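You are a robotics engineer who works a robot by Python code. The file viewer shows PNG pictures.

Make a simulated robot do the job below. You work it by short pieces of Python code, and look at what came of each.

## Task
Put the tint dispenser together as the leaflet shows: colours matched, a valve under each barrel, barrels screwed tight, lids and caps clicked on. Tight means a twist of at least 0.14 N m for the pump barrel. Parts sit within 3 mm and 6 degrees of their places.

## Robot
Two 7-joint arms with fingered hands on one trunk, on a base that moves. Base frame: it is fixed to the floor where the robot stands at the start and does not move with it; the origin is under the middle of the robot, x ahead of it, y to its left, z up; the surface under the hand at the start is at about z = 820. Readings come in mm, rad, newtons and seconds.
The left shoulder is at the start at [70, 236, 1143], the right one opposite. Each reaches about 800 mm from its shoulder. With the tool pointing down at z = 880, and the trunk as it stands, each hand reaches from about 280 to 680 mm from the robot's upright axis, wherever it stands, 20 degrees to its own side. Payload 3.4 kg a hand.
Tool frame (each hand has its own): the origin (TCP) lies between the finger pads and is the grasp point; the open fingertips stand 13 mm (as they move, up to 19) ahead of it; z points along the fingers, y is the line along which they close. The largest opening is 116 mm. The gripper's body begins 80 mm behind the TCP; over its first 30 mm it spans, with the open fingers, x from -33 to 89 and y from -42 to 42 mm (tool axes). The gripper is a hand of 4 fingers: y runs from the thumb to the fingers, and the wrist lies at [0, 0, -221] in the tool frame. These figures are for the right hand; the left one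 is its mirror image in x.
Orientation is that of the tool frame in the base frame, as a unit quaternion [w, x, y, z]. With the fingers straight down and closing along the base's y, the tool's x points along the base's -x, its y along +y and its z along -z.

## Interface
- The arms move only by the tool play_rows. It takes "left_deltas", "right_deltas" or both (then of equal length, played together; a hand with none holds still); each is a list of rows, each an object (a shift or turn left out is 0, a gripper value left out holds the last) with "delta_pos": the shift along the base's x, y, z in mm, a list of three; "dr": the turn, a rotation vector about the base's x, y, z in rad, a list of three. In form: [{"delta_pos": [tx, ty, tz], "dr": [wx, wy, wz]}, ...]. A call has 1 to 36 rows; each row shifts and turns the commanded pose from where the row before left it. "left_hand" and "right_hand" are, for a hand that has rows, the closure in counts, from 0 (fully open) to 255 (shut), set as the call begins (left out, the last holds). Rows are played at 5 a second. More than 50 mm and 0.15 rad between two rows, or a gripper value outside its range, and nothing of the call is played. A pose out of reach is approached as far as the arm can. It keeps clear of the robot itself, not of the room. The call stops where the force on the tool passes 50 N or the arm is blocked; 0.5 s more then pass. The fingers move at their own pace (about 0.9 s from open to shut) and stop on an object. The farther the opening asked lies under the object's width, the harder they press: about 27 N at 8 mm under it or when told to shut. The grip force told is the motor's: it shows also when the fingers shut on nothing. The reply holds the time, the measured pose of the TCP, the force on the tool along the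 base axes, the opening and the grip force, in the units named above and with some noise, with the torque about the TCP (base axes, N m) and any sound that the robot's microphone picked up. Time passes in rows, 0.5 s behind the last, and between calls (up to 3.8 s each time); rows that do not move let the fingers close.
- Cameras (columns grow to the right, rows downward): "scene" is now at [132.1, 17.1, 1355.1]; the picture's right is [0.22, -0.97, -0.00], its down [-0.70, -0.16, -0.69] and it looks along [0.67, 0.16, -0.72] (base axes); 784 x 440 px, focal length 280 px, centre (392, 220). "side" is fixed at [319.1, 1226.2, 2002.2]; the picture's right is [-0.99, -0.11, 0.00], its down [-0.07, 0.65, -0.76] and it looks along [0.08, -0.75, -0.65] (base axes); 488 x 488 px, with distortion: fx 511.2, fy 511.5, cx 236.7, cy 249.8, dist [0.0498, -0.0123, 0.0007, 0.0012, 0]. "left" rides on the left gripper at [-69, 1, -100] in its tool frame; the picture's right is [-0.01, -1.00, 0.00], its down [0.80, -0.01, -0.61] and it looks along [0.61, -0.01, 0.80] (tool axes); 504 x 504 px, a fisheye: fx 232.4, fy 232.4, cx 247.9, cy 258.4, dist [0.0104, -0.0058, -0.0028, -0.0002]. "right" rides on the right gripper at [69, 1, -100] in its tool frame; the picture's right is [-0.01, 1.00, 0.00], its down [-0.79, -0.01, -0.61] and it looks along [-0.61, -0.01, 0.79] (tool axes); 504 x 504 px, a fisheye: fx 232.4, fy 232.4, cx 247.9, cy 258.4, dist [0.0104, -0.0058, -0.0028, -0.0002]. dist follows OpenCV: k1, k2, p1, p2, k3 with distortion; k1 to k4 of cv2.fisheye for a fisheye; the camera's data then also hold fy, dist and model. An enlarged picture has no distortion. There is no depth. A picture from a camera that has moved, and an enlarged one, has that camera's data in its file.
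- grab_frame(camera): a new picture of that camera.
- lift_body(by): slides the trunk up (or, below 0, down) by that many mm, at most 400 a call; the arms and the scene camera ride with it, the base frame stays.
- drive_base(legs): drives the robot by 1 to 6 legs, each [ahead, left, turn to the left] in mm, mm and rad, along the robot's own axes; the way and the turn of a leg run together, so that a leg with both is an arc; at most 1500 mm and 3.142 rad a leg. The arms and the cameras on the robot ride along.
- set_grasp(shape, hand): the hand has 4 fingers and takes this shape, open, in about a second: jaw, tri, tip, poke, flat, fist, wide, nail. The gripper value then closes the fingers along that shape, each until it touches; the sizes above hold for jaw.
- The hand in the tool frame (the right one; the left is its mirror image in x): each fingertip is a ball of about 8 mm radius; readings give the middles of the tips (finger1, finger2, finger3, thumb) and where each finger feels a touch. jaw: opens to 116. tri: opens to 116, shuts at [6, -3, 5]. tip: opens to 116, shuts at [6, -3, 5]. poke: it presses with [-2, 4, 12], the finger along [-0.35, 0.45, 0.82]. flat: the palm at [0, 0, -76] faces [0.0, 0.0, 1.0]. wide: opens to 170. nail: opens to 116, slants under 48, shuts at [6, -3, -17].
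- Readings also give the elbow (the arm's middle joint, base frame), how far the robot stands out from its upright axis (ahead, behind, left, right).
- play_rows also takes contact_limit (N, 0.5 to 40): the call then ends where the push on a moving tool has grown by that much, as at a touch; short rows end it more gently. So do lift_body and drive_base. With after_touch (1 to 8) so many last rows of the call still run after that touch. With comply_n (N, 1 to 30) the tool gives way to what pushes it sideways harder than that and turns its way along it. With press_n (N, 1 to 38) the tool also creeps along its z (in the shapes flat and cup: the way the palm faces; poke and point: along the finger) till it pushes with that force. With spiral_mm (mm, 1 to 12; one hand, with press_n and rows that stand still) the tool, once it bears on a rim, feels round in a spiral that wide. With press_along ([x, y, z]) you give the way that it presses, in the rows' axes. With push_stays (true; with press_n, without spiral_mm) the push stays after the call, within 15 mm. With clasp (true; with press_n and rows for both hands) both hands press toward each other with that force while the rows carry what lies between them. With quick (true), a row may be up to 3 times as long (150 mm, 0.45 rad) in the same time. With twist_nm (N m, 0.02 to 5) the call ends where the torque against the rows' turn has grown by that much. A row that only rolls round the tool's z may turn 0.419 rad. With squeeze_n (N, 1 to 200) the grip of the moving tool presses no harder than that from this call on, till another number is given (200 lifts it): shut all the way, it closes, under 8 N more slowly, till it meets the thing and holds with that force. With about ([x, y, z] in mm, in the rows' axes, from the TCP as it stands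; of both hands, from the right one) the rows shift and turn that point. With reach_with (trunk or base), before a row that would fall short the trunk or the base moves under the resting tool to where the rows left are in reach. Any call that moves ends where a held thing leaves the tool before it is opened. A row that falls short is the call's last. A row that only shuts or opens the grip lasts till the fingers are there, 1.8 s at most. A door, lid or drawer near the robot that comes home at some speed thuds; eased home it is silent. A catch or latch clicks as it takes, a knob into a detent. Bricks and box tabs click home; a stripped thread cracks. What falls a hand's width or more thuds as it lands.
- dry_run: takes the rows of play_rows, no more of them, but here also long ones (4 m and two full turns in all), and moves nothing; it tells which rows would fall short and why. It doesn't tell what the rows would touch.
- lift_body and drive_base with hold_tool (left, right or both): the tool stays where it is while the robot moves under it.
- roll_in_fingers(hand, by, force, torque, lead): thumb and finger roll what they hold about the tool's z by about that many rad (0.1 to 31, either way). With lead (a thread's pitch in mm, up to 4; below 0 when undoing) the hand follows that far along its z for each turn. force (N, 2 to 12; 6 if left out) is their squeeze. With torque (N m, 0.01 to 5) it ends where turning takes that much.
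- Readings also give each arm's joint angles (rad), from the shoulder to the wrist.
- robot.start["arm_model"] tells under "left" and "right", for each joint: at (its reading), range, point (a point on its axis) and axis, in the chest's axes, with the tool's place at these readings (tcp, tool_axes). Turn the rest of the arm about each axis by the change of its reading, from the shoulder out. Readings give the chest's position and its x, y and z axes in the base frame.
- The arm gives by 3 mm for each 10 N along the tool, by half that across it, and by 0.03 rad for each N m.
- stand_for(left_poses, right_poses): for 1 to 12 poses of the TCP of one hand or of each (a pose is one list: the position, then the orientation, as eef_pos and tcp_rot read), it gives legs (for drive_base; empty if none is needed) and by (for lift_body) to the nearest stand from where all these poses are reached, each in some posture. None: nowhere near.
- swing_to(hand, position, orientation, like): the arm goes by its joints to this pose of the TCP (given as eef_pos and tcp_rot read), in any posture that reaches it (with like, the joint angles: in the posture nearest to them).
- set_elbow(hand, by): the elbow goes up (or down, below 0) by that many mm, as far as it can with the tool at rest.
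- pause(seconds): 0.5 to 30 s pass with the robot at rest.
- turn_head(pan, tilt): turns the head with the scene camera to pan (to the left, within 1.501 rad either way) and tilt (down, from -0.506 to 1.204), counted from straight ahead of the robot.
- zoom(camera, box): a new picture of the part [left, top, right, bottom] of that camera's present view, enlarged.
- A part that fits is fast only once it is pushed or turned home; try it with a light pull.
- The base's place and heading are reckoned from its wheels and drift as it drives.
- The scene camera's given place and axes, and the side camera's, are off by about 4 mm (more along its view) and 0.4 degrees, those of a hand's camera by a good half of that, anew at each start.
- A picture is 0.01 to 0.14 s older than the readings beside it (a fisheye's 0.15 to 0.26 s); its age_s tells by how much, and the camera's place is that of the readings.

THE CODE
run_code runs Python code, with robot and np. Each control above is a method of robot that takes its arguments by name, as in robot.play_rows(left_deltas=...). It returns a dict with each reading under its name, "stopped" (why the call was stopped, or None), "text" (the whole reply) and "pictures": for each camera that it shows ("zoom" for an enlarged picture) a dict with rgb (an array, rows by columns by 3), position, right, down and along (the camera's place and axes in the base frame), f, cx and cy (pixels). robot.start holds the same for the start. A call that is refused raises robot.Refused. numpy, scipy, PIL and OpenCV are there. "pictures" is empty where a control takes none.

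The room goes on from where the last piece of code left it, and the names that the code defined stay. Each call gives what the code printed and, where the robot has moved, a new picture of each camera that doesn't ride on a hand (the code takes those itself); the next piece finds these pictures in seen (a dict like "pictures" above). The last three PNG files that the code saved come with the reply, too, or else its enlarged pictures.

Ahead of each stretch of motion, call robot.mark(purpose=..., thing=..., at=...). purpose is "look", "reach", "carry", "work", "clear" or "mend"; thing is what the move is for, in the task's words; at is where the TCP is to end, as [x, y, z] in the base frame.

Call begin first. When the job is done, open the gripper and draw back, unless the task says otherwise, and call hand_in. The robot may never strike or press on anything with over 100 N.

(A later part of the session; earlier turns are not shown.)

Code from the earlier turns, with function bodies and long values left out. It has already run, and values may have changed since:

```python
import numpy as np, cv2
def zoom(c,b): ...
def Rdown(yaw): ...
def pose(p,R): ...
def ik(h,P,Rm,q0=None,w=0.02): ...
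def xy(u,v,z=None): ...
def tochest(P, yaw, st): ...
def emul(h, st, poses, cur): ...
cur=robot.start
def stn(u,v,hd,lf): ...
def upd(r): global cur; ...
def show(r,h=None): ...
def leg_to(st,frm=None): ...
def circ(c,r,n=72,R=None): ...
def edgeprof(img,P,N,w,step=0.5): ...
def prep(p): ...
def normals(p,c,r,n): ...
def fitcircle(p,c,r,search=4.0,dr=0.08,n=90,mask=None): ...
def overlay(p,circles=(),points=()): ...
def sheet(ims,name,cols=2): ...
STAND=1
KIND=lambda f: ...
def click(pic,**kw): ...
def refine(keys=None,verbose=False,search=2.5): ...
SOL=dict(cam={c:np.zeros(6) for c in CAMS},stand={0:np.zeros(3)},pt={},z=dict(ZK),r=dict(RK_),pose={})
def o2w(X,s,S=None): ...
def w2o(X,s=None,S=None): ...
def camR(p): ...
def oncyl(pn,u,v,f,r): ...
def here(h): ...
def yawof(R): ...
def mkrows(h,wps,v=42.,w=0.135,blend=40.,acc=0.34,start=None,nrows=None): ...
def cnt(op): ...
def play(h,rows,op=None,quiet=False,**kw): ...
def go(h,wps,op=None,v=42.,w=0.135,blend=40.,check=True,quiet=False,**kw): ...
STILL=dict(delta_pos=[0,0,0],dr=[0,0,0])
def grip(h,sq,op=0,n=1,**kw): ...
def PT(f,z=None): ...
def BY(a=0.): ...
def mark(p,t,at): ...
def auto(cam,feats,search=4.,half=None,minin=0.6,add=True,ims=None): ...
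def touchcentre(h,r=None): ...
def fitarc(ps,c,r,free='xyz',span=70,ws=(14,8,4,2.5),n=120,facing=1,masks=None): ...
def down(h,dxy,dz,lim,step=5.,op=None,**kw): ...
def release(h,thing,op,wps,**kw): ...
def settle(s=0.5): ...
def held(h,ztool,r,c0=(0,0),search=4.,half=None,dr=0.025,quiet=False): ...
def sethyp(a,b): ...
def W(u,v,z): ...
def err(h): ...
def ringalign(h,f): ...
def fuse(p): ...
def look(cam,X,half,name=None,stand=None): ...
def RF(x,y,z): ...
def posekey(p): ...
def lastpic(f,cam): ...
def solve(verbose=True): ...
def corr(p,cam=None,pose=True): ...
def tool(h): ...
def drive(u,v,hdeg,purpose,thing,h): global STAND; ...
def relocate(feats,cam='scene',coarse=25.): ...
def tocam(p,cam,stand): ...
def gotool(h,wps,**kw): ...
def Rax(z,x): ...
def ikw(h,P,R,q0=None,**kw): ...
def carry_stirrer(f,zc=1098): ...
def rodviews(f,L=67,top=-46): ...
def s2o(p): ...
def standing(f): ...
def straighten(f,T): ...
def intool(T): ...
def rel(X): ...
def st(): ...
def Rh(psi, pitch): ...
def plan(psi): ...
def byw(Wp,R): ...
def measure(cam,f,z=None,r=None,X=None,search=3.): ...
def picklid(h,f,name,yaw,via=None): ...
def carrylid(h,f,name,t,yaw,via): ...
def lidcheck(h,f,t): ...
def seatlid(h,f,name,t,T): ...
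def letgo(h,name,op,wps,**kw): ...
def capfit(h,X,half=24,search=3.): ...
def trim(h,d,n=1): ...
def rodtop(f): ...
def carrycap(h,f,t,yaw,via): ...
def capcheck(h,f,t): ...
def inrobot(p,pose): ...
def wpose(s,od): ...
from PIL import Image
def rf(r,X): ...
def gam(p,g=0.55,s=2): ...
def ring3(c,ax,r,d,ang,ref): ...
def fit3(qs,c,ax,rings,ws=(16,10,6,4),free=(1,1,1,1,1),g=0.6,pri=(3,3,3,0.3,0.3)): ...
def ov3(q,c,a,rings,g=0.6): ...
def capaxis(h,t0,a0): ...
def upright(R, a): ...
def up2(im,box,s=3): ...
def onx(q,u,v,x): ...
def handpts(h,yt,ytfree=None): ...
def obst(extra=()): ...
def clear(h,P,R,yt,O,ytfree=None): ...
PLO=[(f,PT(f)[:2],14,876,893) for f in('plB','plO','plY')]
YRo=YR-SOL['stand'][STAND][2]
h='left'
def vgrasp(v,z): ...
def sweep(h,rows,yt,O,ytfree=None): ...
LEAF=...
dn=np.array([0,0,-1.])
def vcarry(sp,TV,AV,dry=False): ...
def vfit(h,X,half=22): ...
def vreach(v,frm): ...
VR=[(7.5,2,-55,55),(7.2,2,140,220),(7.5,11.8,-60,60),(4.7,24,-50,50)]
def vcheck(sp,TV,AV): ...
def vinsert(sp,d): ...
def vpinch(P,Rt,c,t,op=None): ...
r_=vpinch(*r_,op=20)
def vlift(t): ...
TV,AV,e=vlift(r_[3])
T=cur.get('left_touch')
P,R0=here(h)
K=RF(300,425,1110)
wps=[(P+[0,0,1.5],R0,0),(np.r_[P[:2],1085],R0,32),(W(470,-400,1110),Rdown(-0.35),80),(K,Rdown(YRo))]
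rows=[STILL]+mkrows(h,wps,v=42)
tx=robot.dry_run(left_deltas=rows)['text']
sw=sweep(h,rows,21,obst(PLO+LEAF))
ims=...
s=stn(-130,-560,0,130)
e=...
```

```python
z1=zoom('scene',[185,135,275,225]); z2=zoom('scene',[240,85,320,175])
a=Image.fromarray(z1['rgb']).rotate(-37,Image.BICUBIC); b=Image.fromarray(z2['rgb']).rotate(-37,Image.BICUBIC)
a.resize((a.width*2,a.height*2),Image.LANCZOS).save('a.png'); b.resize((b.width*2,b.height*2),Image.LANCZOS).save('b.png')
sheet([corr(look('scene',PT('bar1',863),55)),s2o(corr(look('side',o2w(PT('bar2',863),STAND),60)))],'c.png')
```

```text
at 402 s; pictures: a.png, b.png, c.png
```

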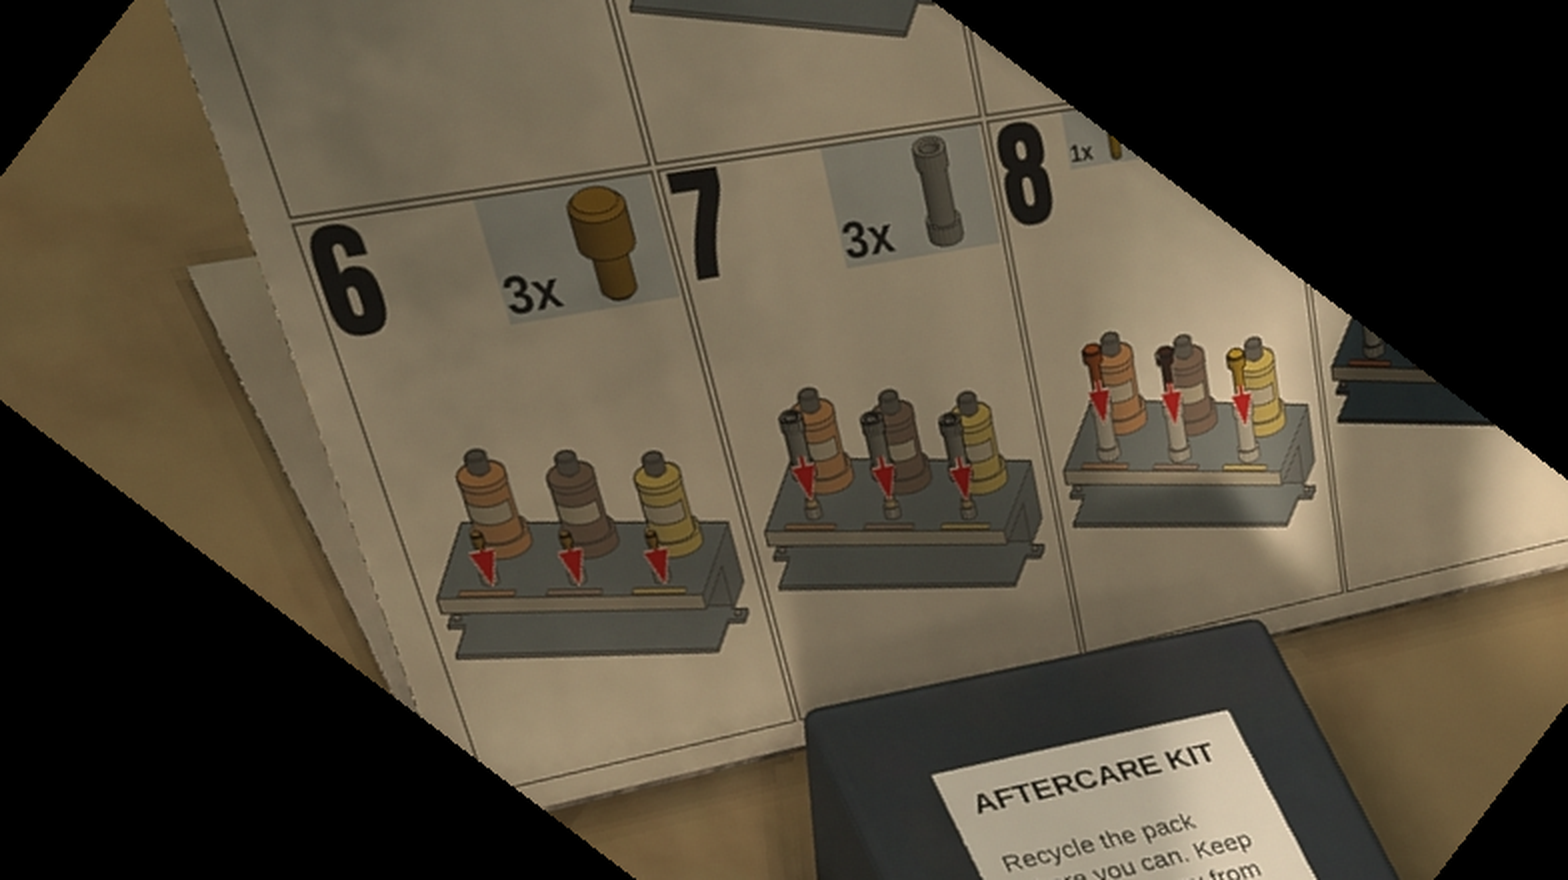

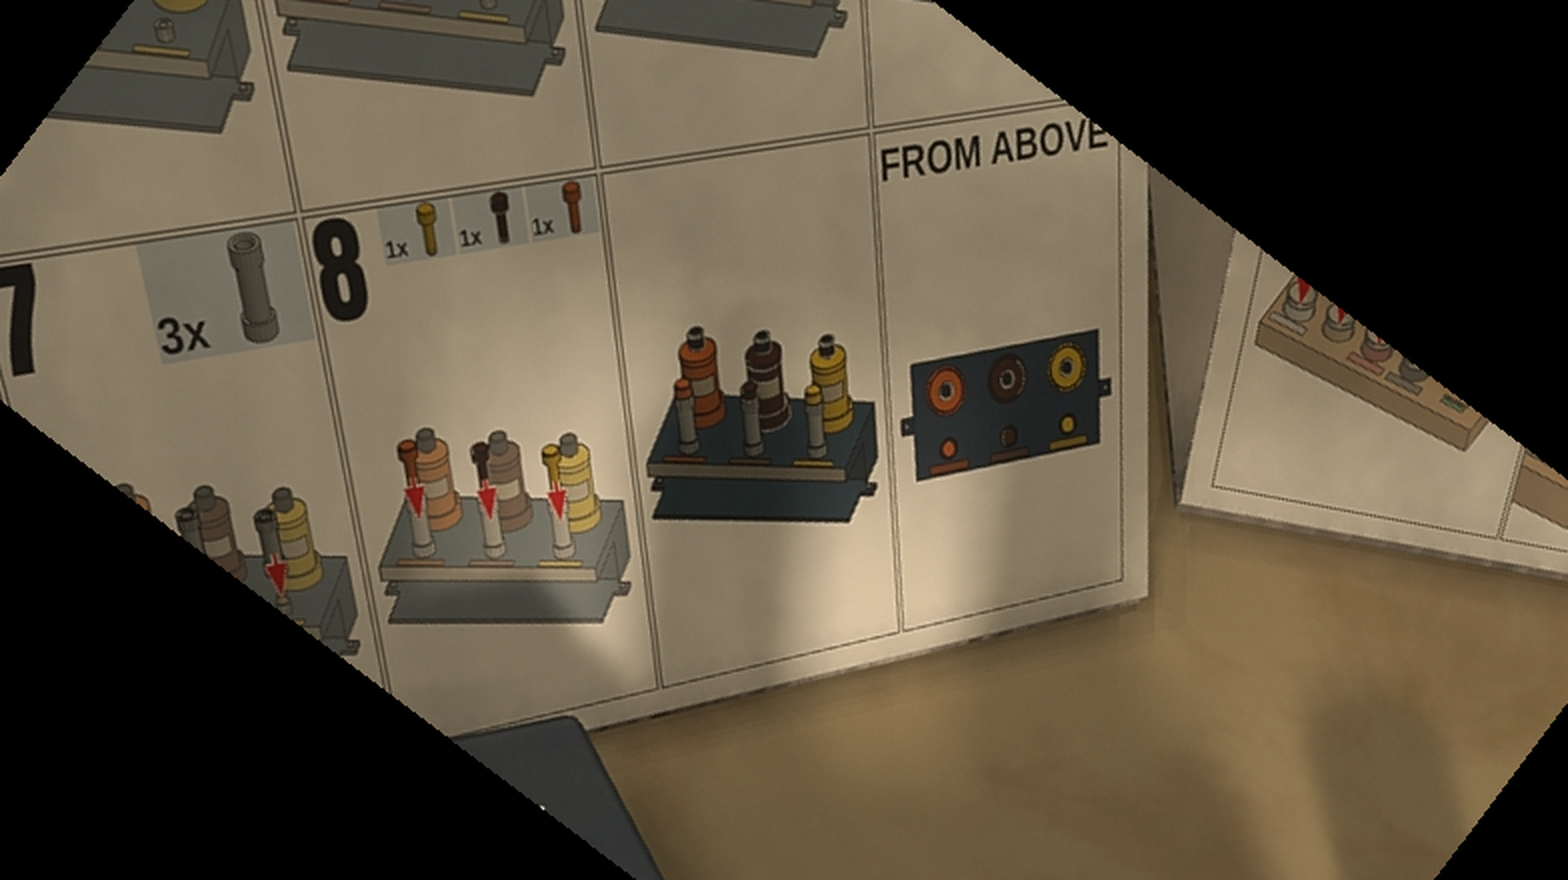

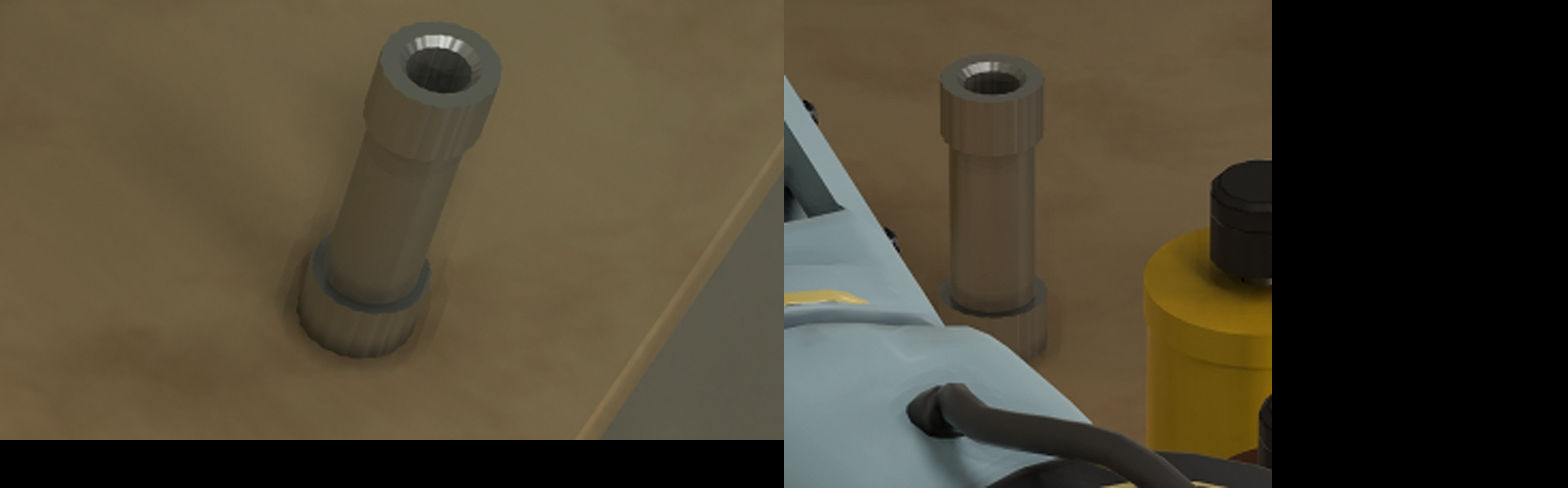

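```python
drive(-130,-560,0,'reach','barrel','right'); h='right'; show(cur,h)
relocate(['ltO','ltY','spO','spB','spY','bar1','bar2'])
ims=auto('scene',['ltO','ltY','spO','spB','spY','bar1','bar2','bar3'],minin=0.55)
solve(False); print((SOL['stand'][STAND]*[1,1,57.3]).round(2))
sheet([i.resize((588,330)) for i in ims],'a.png',3)
```

```text
leg [  24.291 -376.076    0.969] aim [-2.13040e+01 -5.88846e+02  2.17000e-01] got [-22.1, -590.0, 0.257] None
t 406.0 stopped: None base [-22.1, -590.0, 0.257] chest [-20.1, -588.6, 1274.6]
  right [396.4, -881.7, 1131.6] yaw 1.797 z [-0.003  0.002 -1.   ] F [-0.1, 0.5, -0.7] T [0.02, -0.03, 0.0] open 44.0 grip 0.2 q [1.283, 1.724, -1.031, 2.206, -1.381, 1.749, 0.536] elb [160.5, -1070.2, 1295.5]
  >> left_mean force: [0.37, 0.5, -0.21]
  >> right_mean force: [-0.57, 0.22, 0.05]
coarse ltO [-9.1  7.1  0. ] 28.9 0.83
coarse ltY [-4.5  8.4  0. ] 28.9 0.8
coarse spO [-8.8  5.3  0. ] 10.5 0.68
coarse spB [-6.3  5.9  0. ] 10.5 0.58
coarse spY [-4.3  6.5  0. ] 10.8 0.64
coarse bar1 [3.1 7.8 0. ] 14.9 0.93
coarse bar2 [ 2.2 10.8  0. ] 14.9 0.88
stand [  9.14730294  16.21460046 -19.46519025] [ 0.1 -0.1 -0.1  0.1  0.  -0.   0.  -0.  -0.4]
scene ltO shift [-0.  -0.1] r 28.95 rms 0.29 inl 0.83
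scene ltY shift [-0.2 -0.1] r 28.95 rms 0.34 inl 0.81
scene spO shift [-0.1 -0.1] r 10.53 rms 0.51 inl 0.70
scene spB shift [-0.  0.] r 10.52 rms 0.55 inl 0.70
scene spY shift [ 0. -0.] r 10.53 rms 0.46 inl 0.70
scene bar1 shift [ 0.1 -0. ] r 14.87 rms 0.96 inl 0.57
scene bar2 shift [-0.  0.] r 14.89 rms 0.87 inl 0.63
scene bar3 shift [-0.  -0.2] r 14.86 rms 0.90 inl 0.63
[ 9.2  16.29 -2.24]
at 406 s; pictures: scene, side, a.png
```

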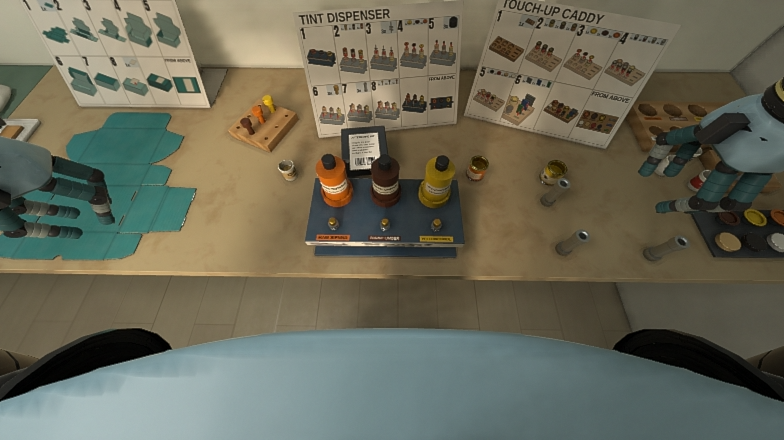

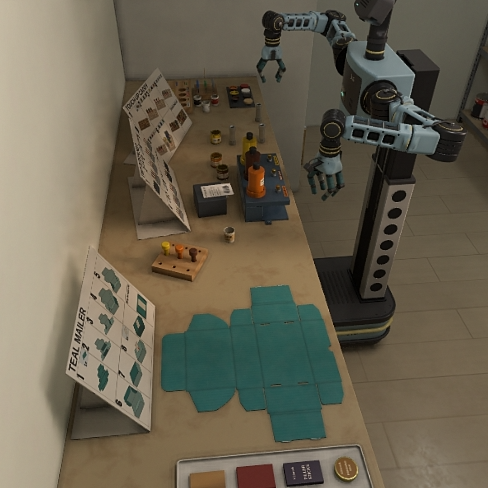

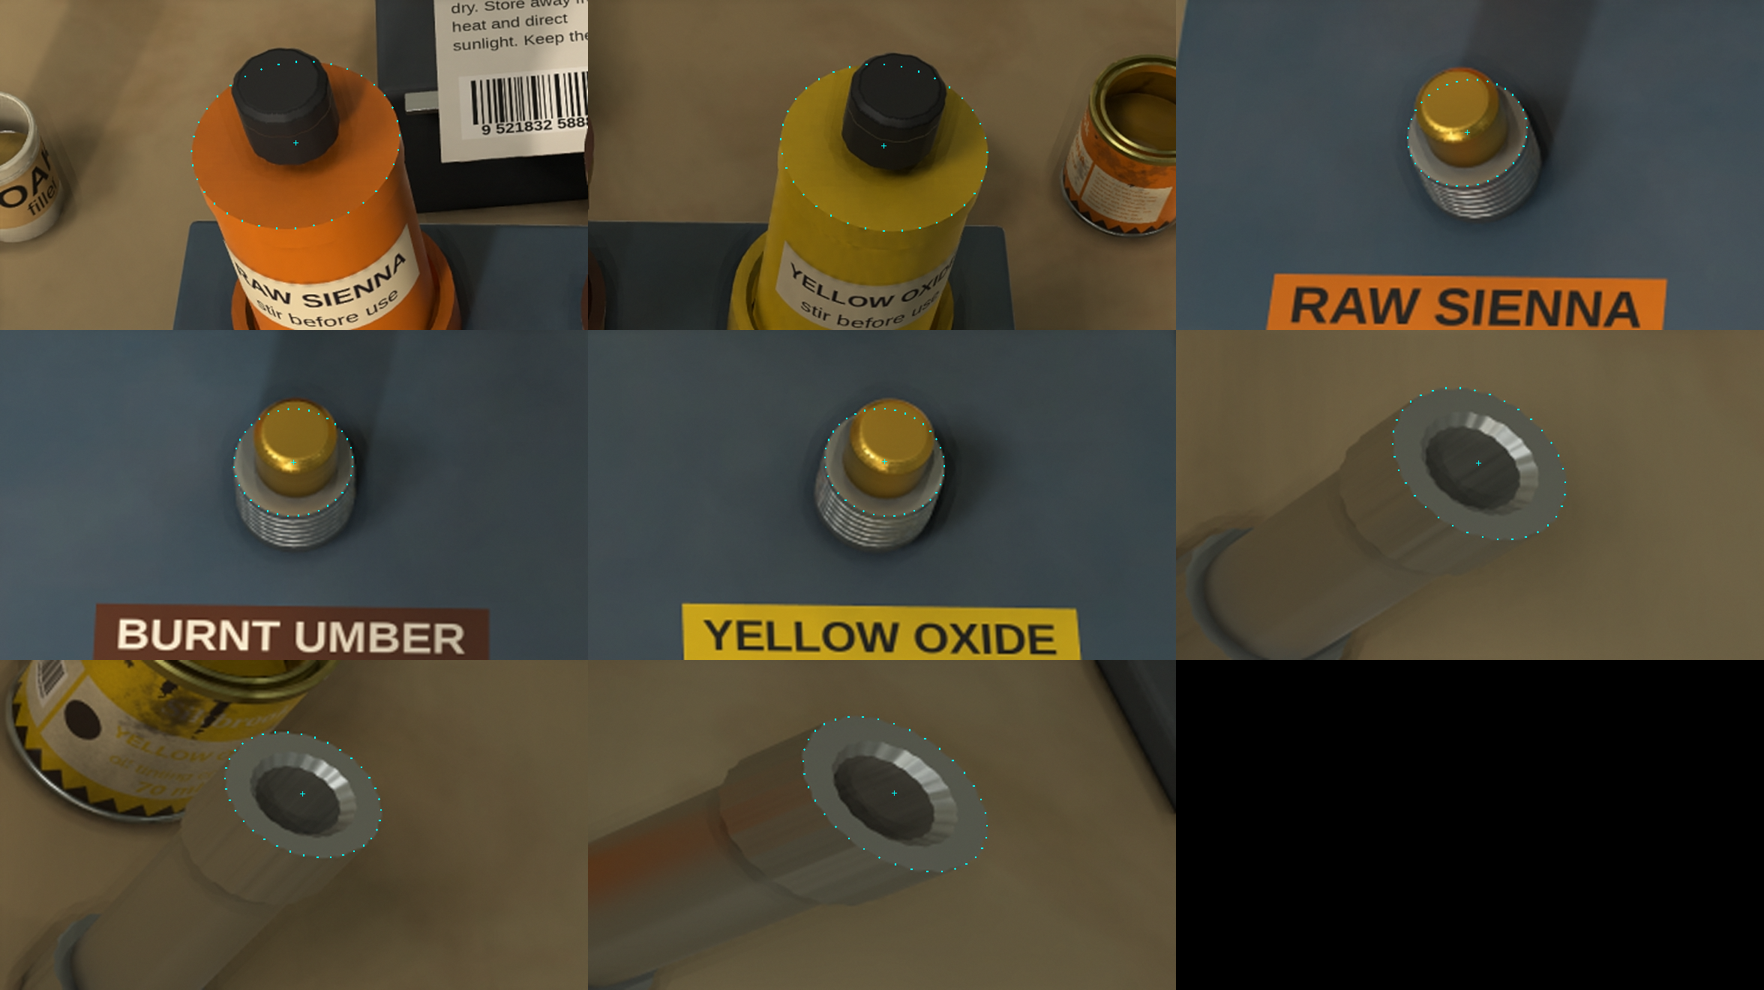

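```python
h='right'
def bfit(h,X,half=30):
    q=corr(look(h,X,half)); c,rr,rms,inl=fitcircle(q,X,14.87,search=4,dr=0.02); return c,rr,inl,q
RB=Rdown(3.5); G=PT('bar1',901.5); Hv=G+[0,0,16]
mark('reach','barrel',G)
gotool(h,[(Hv+[0,0,70],RB,45),(Hv,RB)],op=44,v=36,w=0.14,quiet=True); settle(); show(cur,h)
P,Rt=tool(h); c,rr,inl,q=bfit(h,PT('bar1')); t=Rt.inv().apply(c-P); print(P,(c-PT('bar1')).round(1),round(rr,2),inl,'in tool',t.round(2),cur['right_fingertips'])
q2=corr(look(h,PT('bar1',870),48)); sheet([overlay(q,[(c,rr)]),ov3(q2,c,dn,[(14.9,0),(14.9,18),(15.7,71.5),(15.7,85.5)])],'a.png')
```

```text
t 410.3 stopped: None base [-22.1, -590.0, 0.257] chest [-20.0, -588.8, 1274.6]
  right [428.8, -899.6, 918.6] yaw -2.786 z [-0.005  0.003 -1.   ] F [0.3, -0.6, -0.4] T [-0.02, -0.02, 0.0] open 44.0 grip 0.1 q [0.899, 1.578, -1.335, 1.991, -1.749, 1.173, -1.225] elb [197.6, -1056.4, 1263.4]
  >> left_mean force: [0.09, 0.15, 0.24]
  >> right_mean force: [0.05, -0.08, -0.06]
[ 426.65017184 -899.56023327  918.24666709] [0.1 0.6 0. ] 14.7 0.5555555555555556 in tool [ 0.88 -0.34 12.2 ] [[19.4, 30.3, 3.2], [-19.3, 30.3, 5.4], [-18.6, -30.0, 4.7], [18.4, -30.0, 5.0]]
at 410 s; pictures: scene, side, a.png
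```

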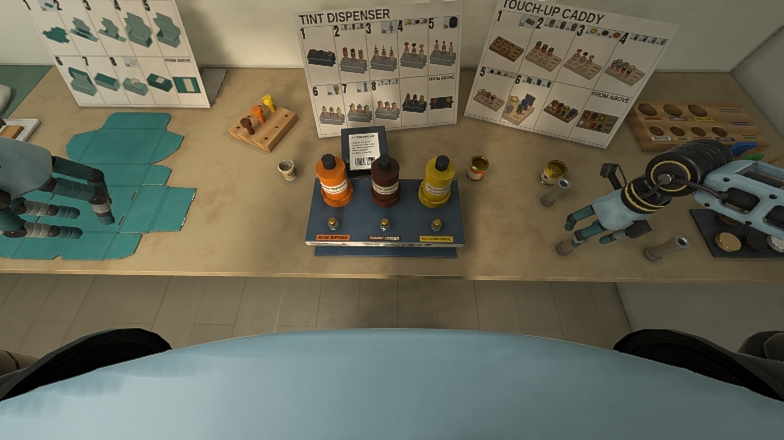

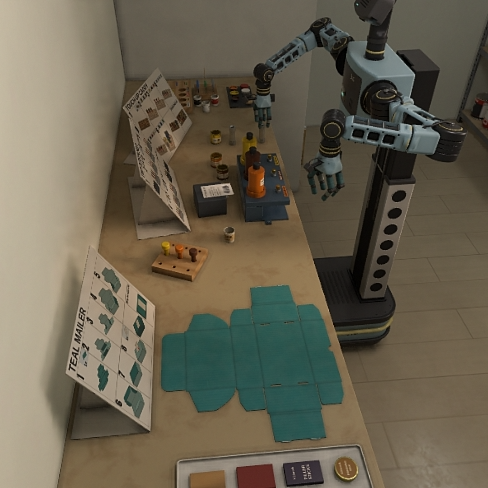

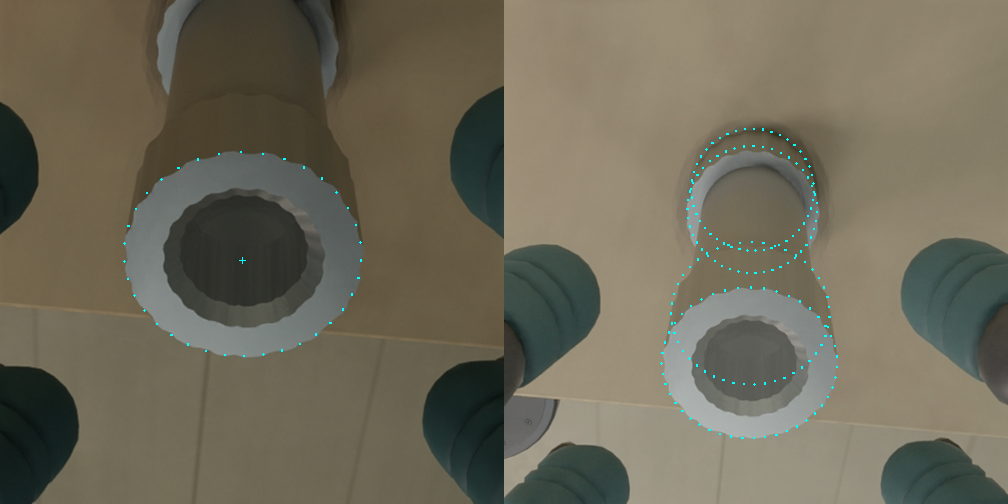

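```python
d=Rt.apply([0.5,t[1],0]); down(h,d[:2],901.3-P[2],5,step=6,quiet=True); show(cur,h)
P,Rt=tool(h); c,rr,inl,q=bfit(h,c); t=Rt.inv().apply(c-P); print(P,(c-PT('bar1')).round(1),round(rr,2),inl,'in tool',t.round(2))
overlay(q,[(c,rr)]).resize((1008,1008)).save('a.png')
```

```text
t 411.5 stopped: None base [-22.0, -590.0, 0.257] chest [-19.8, -588.7, 1274.6]
  right [428.7, -898.6, 900.3] yaw -2.786 z [-0.005  0.005 -1.   ] F [1.1, -0.3, -0.1] T [-0.02, -0.03, 0.0] open 44.0 grip 0.1 q [0.871, 1.546, -1.354, 1.957, -1.777, 1.133, -1.22] elb [204.3, -1056.1, 1256.1]
  >> right joints allow a turn about the tool's z of: [4.189, -1.745]
[ 427.52232172 -898.2583444   900.00965114] [0.6 1.8 0. ] 14.63 0.5777777777777777 in tool [ 0.45 -0.44 -6.03]
at 411 s; pictures: scene, side, a.png
```

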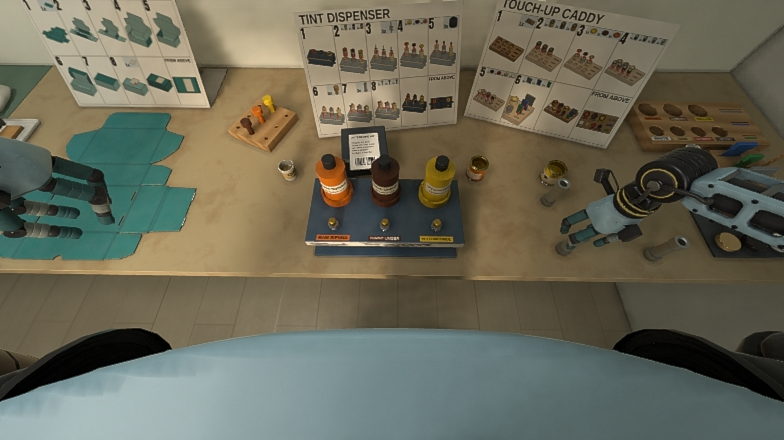

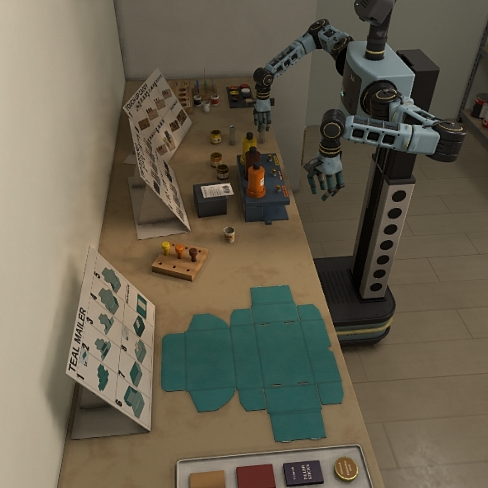

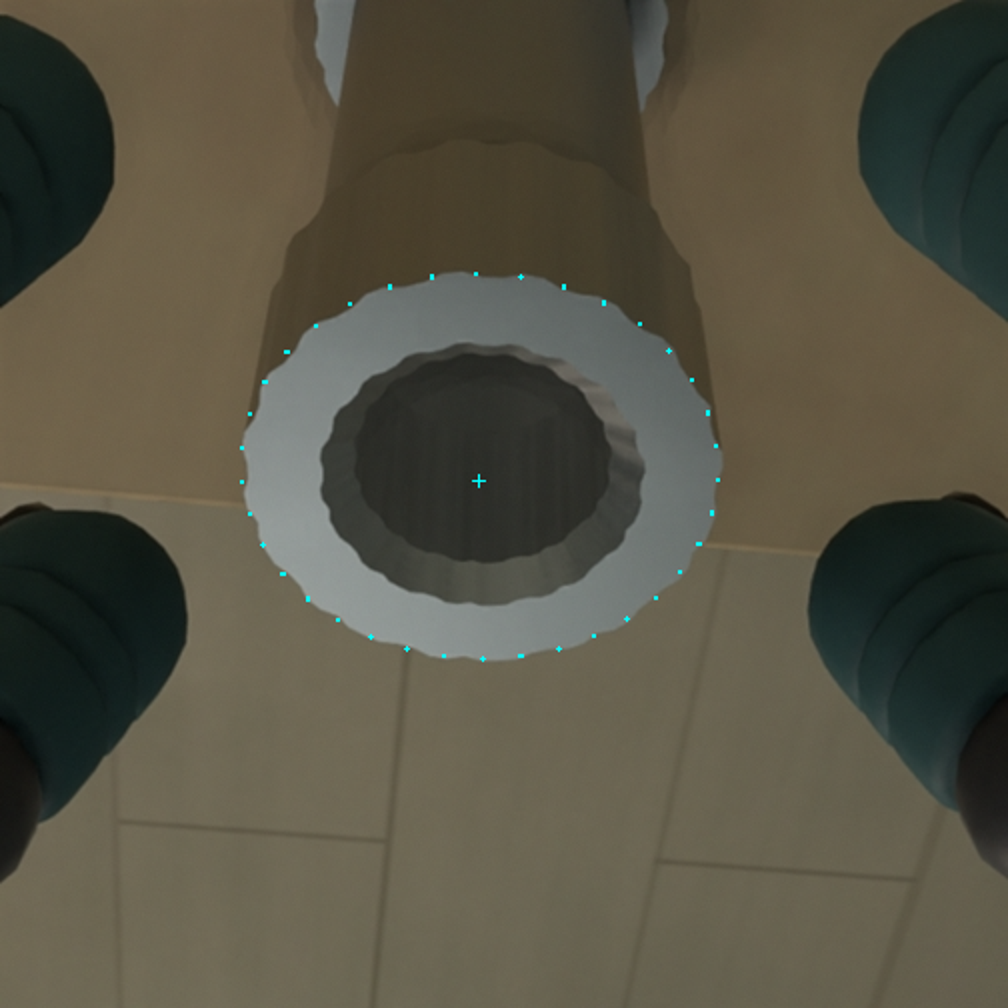

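```python
grip(h,14); settle(); show(cur,h); print(cur['right_fingertips'])
BR=[(14.75,0,-35,35),(14.75,0,150,210),(9.9,0,0,357),(14.75,18,-30,30),(15.6,67.5,-50,50),(15.6,85.5,-50,50)]
P,Rt=tool(h); q=corr(look(h,P+Rt.apply([0,0,30]),44)); cj,aj,e,ims=fit3([q],c,dn,BR,ws=(8,5,3))
TB=Rt.inv().apply(cj-P); AB=Rt.inv().apply(aj); print(TB.round(2),AB.round(3),e,aj.round(3)); ims[0].resize((1008,1008)).save('a.png')
```

```text
t 413.5 stopped: None base [-22.1, -590.0, 0.257] chest [-19.7, -588.9, 1274.6]
  right [428.8, -898.7, 900.0] yaw -2.786 z [-0.003  0.006 -1.   ] F [0.0, 1.1, -0.2] T [-0.03, 0.01, -0.04] open 3.2 grip 11.8 q [0.871, 1.546, -1.356, 1.957, -1.777, 1.131, -1.22] elb [204.3, -1056.1, 1256.1]
  >> left_mean force: [-0.06, -0.02, 0.04]
  >> right_mean force: [0.0, 0.16, -0.12]
  >> right_touch: [[14.3, 6.8, 3.2], [-14.7, 2.8, 4.8], -, [14.8, -3.6, 2.5]]
  >> right joints allow a turn about the tool's z of: [4.189, -1.745]
t 414.1 stopped: None base [-22.0, -590.0, 0.257] chest [-19.8, -588.8, 1274.6]
  right [428.6, -898.7, 900.1] yaw -2.786 z [-0.003  0.006 -1.   ] F [0.1, -0.3, -1.0] T [-0.02, 0.03, -0.01] open 3.0 grip 9.9 q [0.871, 1.546, -1.356, 1.958, -1.777, 1.131, -1.22] elb [204.3, -1056.1, 1256.1]
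  >> left_mean force: [0.18, -0.32, -0.17]
  >> right_mean force: [-0.11, -0.05, 0.0]
  >> right_touch: [[13.6, 7.2, 2.9], -, -, [14.8, -4.6, 2.7]]
[[18.8, 10.7, 2.8], [-18.9, 5.7, 4.2], [-19.3, -4.7, 4.8], [20.4, -7.1, 3.3]]
[ 2.19  1.11 -7.81] [-0.004 -0.025  1.   ] 0.5258481827500229 [-0.016  0.026 -1.   ]
at 414 s; pictures: scene, side, a.png
```

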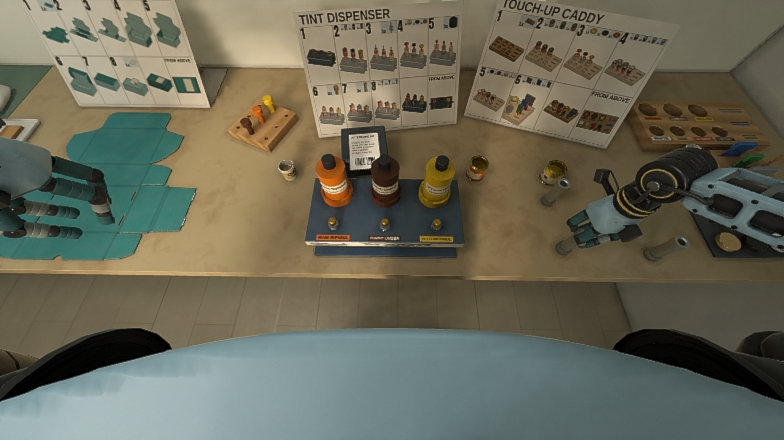

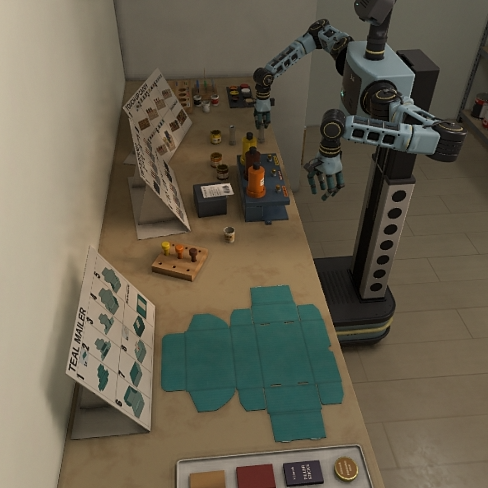

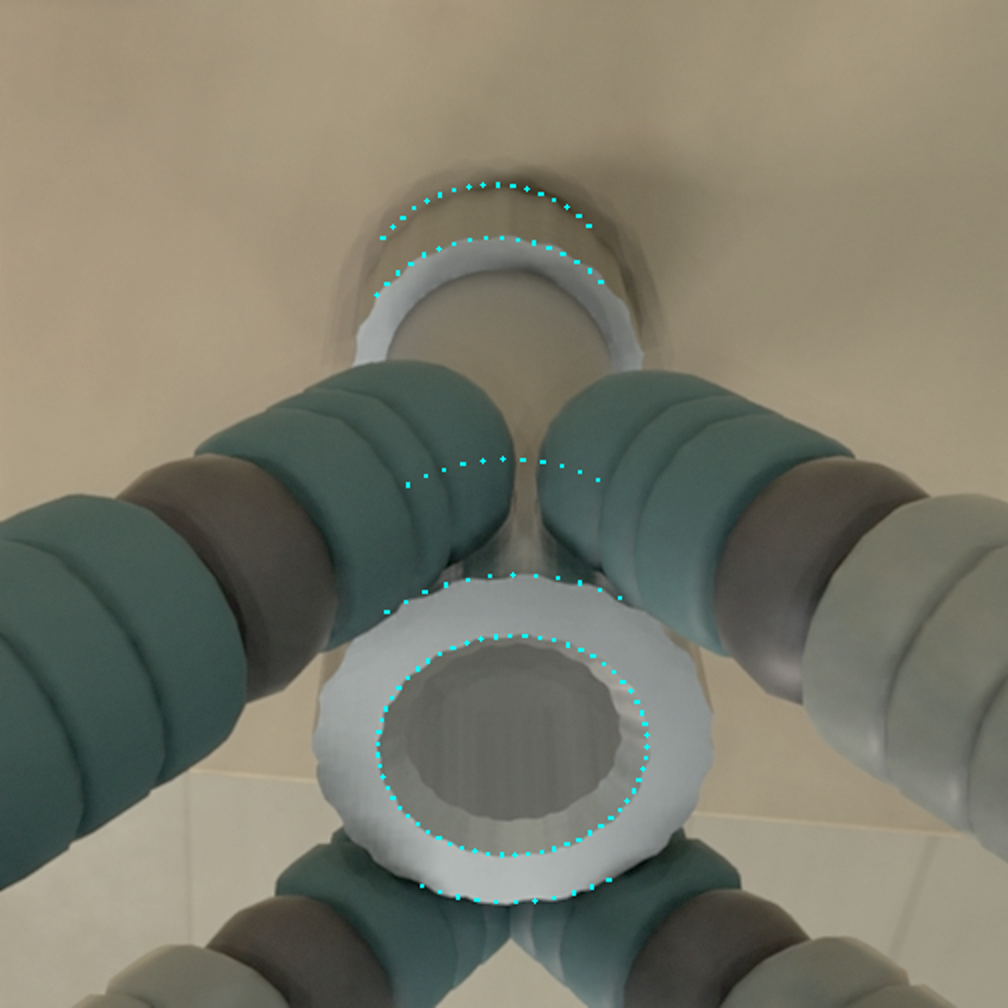

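```python
grip(h,20,n=2); print(cur['right_fingertips'])
settle(); show(cur,h); print(cur['right_fingertips'])
BR=[(14.75,0,-25,25),(14.75,0,60,110),(14.75,0,250,300),(14.75,0,155,205),(9.9,0,0,357),(15.6,67.5,-50,50),(15.6,85.5,-50,50)]
P,Rt=tool(h); q=corr(look(h,P+Rt.apply([0,0,30]),44)); cj,aj,e,ims=fit3([q],cj,aj,BR,ws=(8,5,3),pri=(3,3,0.3,.3,.3))
TB=Rt.inv().apply(cj-P); AB=Rt.inv().apply(aj); print(TB.round(2),AB.round(3),e,aj.round(3))
qs=corr(look('scene',cj+aj*35,55)); qd=s2o(corr(look('side',o2w(cj+aj*35,STAND),60))); RG=[(14.9,0),(14.9,18),(15.6,67.5),(15.6,85.5)]
ims[0].resize((1008,1008)).save('a.png'); sheet([ov3(qs,cj,aj,RG),ov3(qd,cj,aj,RG)],'b.png')
```

```text
t 414.6 stopped: None base [-22.1, -590.0, 0.257] chest [-19.8, -588.8, 1274.6]
  right [428.6, -898.7, 900.2] yaw -2.786 z [-0.003  0.006 -1.   ] F [-0.3, 0.6, -0.8] T [0.02, 0.04, -0.01] open 2.9 grip 13.9 q [0.871, 1.546, -1.356, 1.958, -1.777, 1.131, -1.22] elb [204.3, -1056.1, 1256.1]
  >> left_mean force: [0.05, 0.22, 0.2]
  >> right_mean force: [0.05, -0.26, -0.01]
  >> right_touch: [[13.6, 7.0, 2.9], -, -, [14.8, -4.2, 3.0]]
  >> right joints allow a turn about the tool's z of: [4.189, -1.745]
[[19.0, 9.7, 3.3], [-19.2, 4.5, 4.1], [-19.3, -4.7, 4.8], [20.3, -5.9, 2.1]]
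t 415.1 stopped: None base [-22.1, -590.0, 0.257] chest [-19.8, -588.8, 1274.6]
  right [428.6, -898.7, 900.2] yaw -2.786 z [-0.003  0.006 -1.   ] F [-0.9, 0.5, 0.3] T [0.02, -0.02, 0.01] open 2.9 grip 14.3 q [0.871, 1.546, -1.356, 1.958, -1.777, 1.131, -1.22] elb [204.3, -1056.1, 1256.1]
  >> left_mean force: [0.2, 0.08, -0.1]
  >> right_mean force: [-0.01, 0.19, 0.32]
  >> right_touch: [[14.1, 6.8, 3.9], -, -, [15.2, -4.1, 2.8]]
[[19.0, 9.7, 3.3], [-19.2, 4.5, 4.1], [-19.3, -4.7, 4.8], [20.3, -5.9, 2.1]]
[ 2.16  1.09 -8.05] [-0.004 -0.033  0.999] 0.5010736537851583 [-0.019  0.033 -0.999]
at 415 s; pictures: scene, side, a.png, b.png
```

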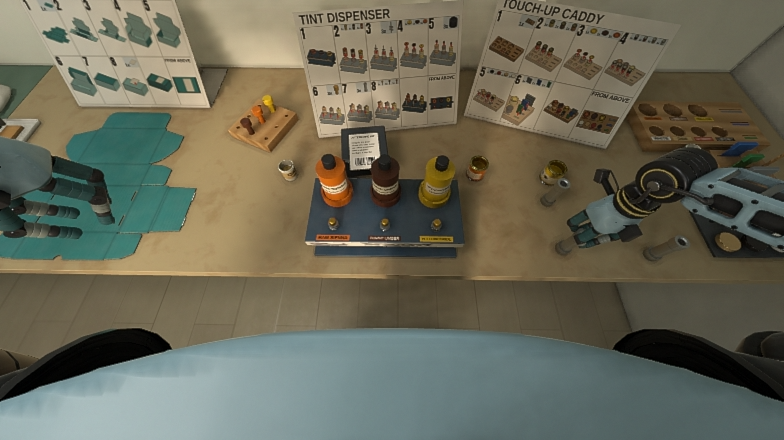

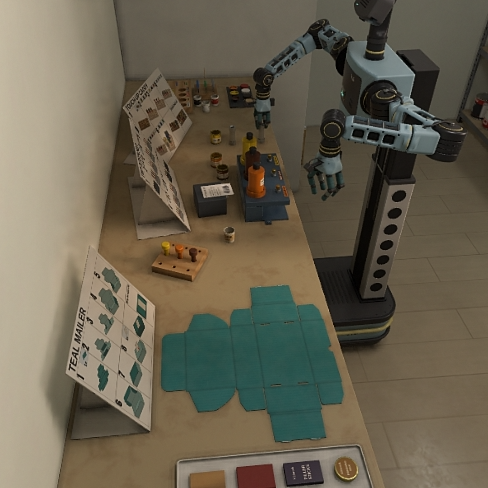

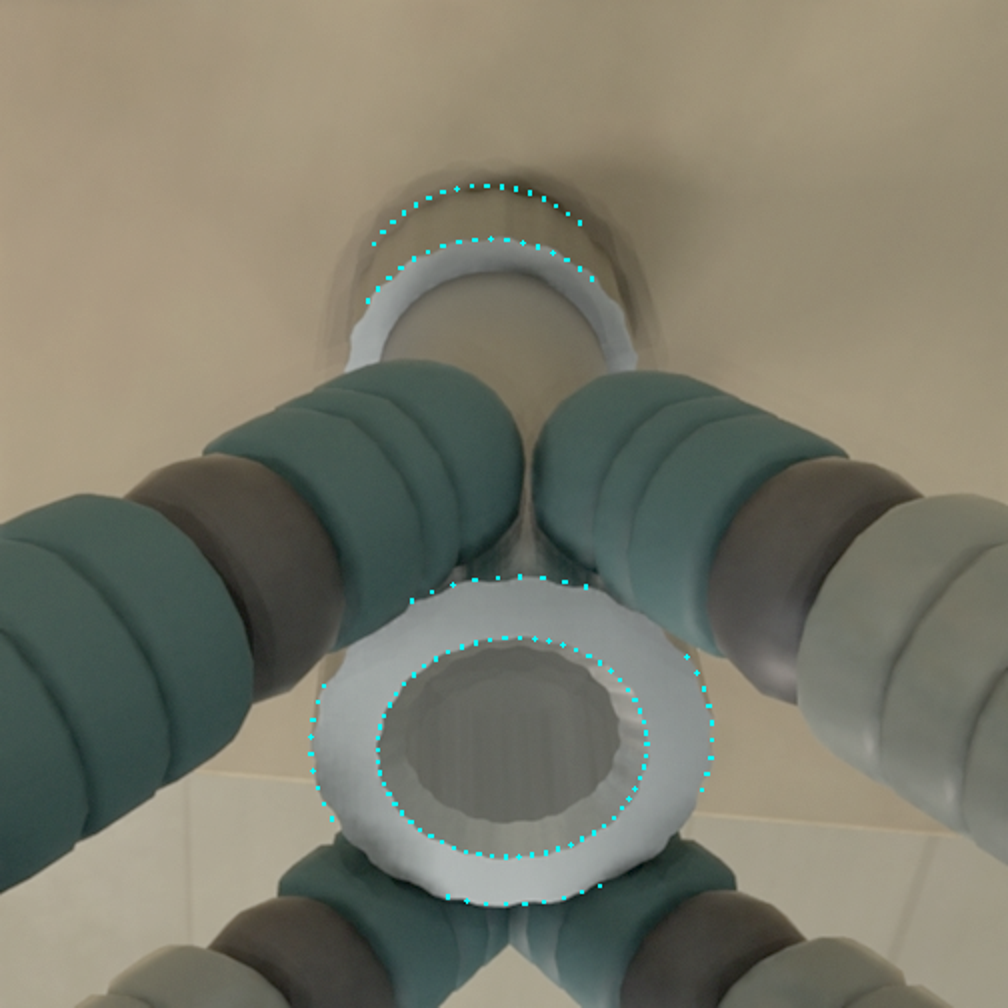

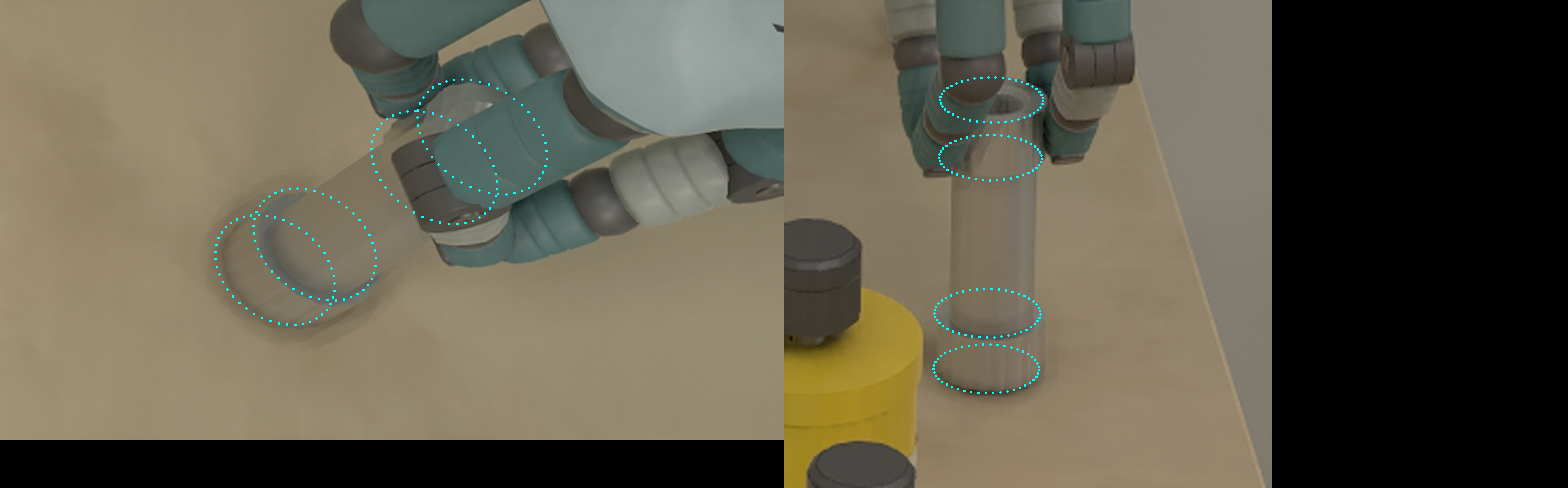

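```python
def bheld(TB,AB,half=44,name=None):
    P,Rt=tool(h); q=corr(look(h,P+Rt.apply([0,0,34]),half)); cj,aj,e,ims=fit3([q],P+Rt.apply(TB),Rt.apply(AB),BR,ws=(8,5,3),pri=(3,3,0.02,.3,.3))
    T=Rt.inv().apply(cj-P); A=Rt.inv().apply(aj); print('barrel',T.round(2),A.round(3),round(e,2),'axis in room',aj.round(3),'foot',(T+85.5*A).round(1))
    if name: ims[0].resize((1008,1008)).save(name)
    return T,A,cj,aj,q
TB,AB,cj,aj,q=bheld([0.7,1.1,-6.],AB)
mark('carry','barrel',here(h)[0]+[0,0,14])
play(h,[dict(delta_pos=[0,0,z]) for z in(3,5,6)]); print(cur['right_fingertips'])
TB,AB,cj,aj,q=bheld(TB,AB,name='a.png')
qs=corr(look('scene',cj+aj*45,60)); qd=s2o(corr(look('side',o2w(cj+aj*45,STAND),65))); sheet([ov3(qs,cj,aj,RG),ov3(qd,cj,aj,RG)],'b.png')
```

```text
barrel [ 1.63  1.05 -7.32] [-0.001 -0.033  0.999] 0.68 axis in room [-0.016  0.035 -0.999] foot [ 1.5 -1.8 78.1]
t 416.3 stopped: None base [-22.1, -590.0, 0.257] chest [-19.8, -588.8, 1274.6]
  right [428.9, -899.5, 914.1] yaw -2.786 z [-0.003  0.004 -1.   ] F [-0.1, -0.4, -2.7] T [0.01, -0.01, 0.01] open 2.9 grip 19.6 q [0.887, 1.569, -1.333, 1.983, -1.758, 1.162, -1.223] elb [198.7, -1059.2, 1263.4]
  >> right_touch: [[14.6, 5.5, 3.2], -, -, [16.8, -2.3, 2.1]]
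  >> right joints allow a turn about the tool's z of: [4.189, -1.745]
[[19.6, 8.5, 3.0], [-19.2, 4.5, 4.1], [-19.3, -4.7, 4.8], [20.2, -4.1, 2.0]]
barrel [ 1.51  1.15 -7.72] [ 0.01  -0.052  0.999] 0.78 axis in room [-0.012  0.056 -0.998] foot [ 2.4 -3.3 77.7]
at 416 s; pictures: scene, side, a.png, b.png
```

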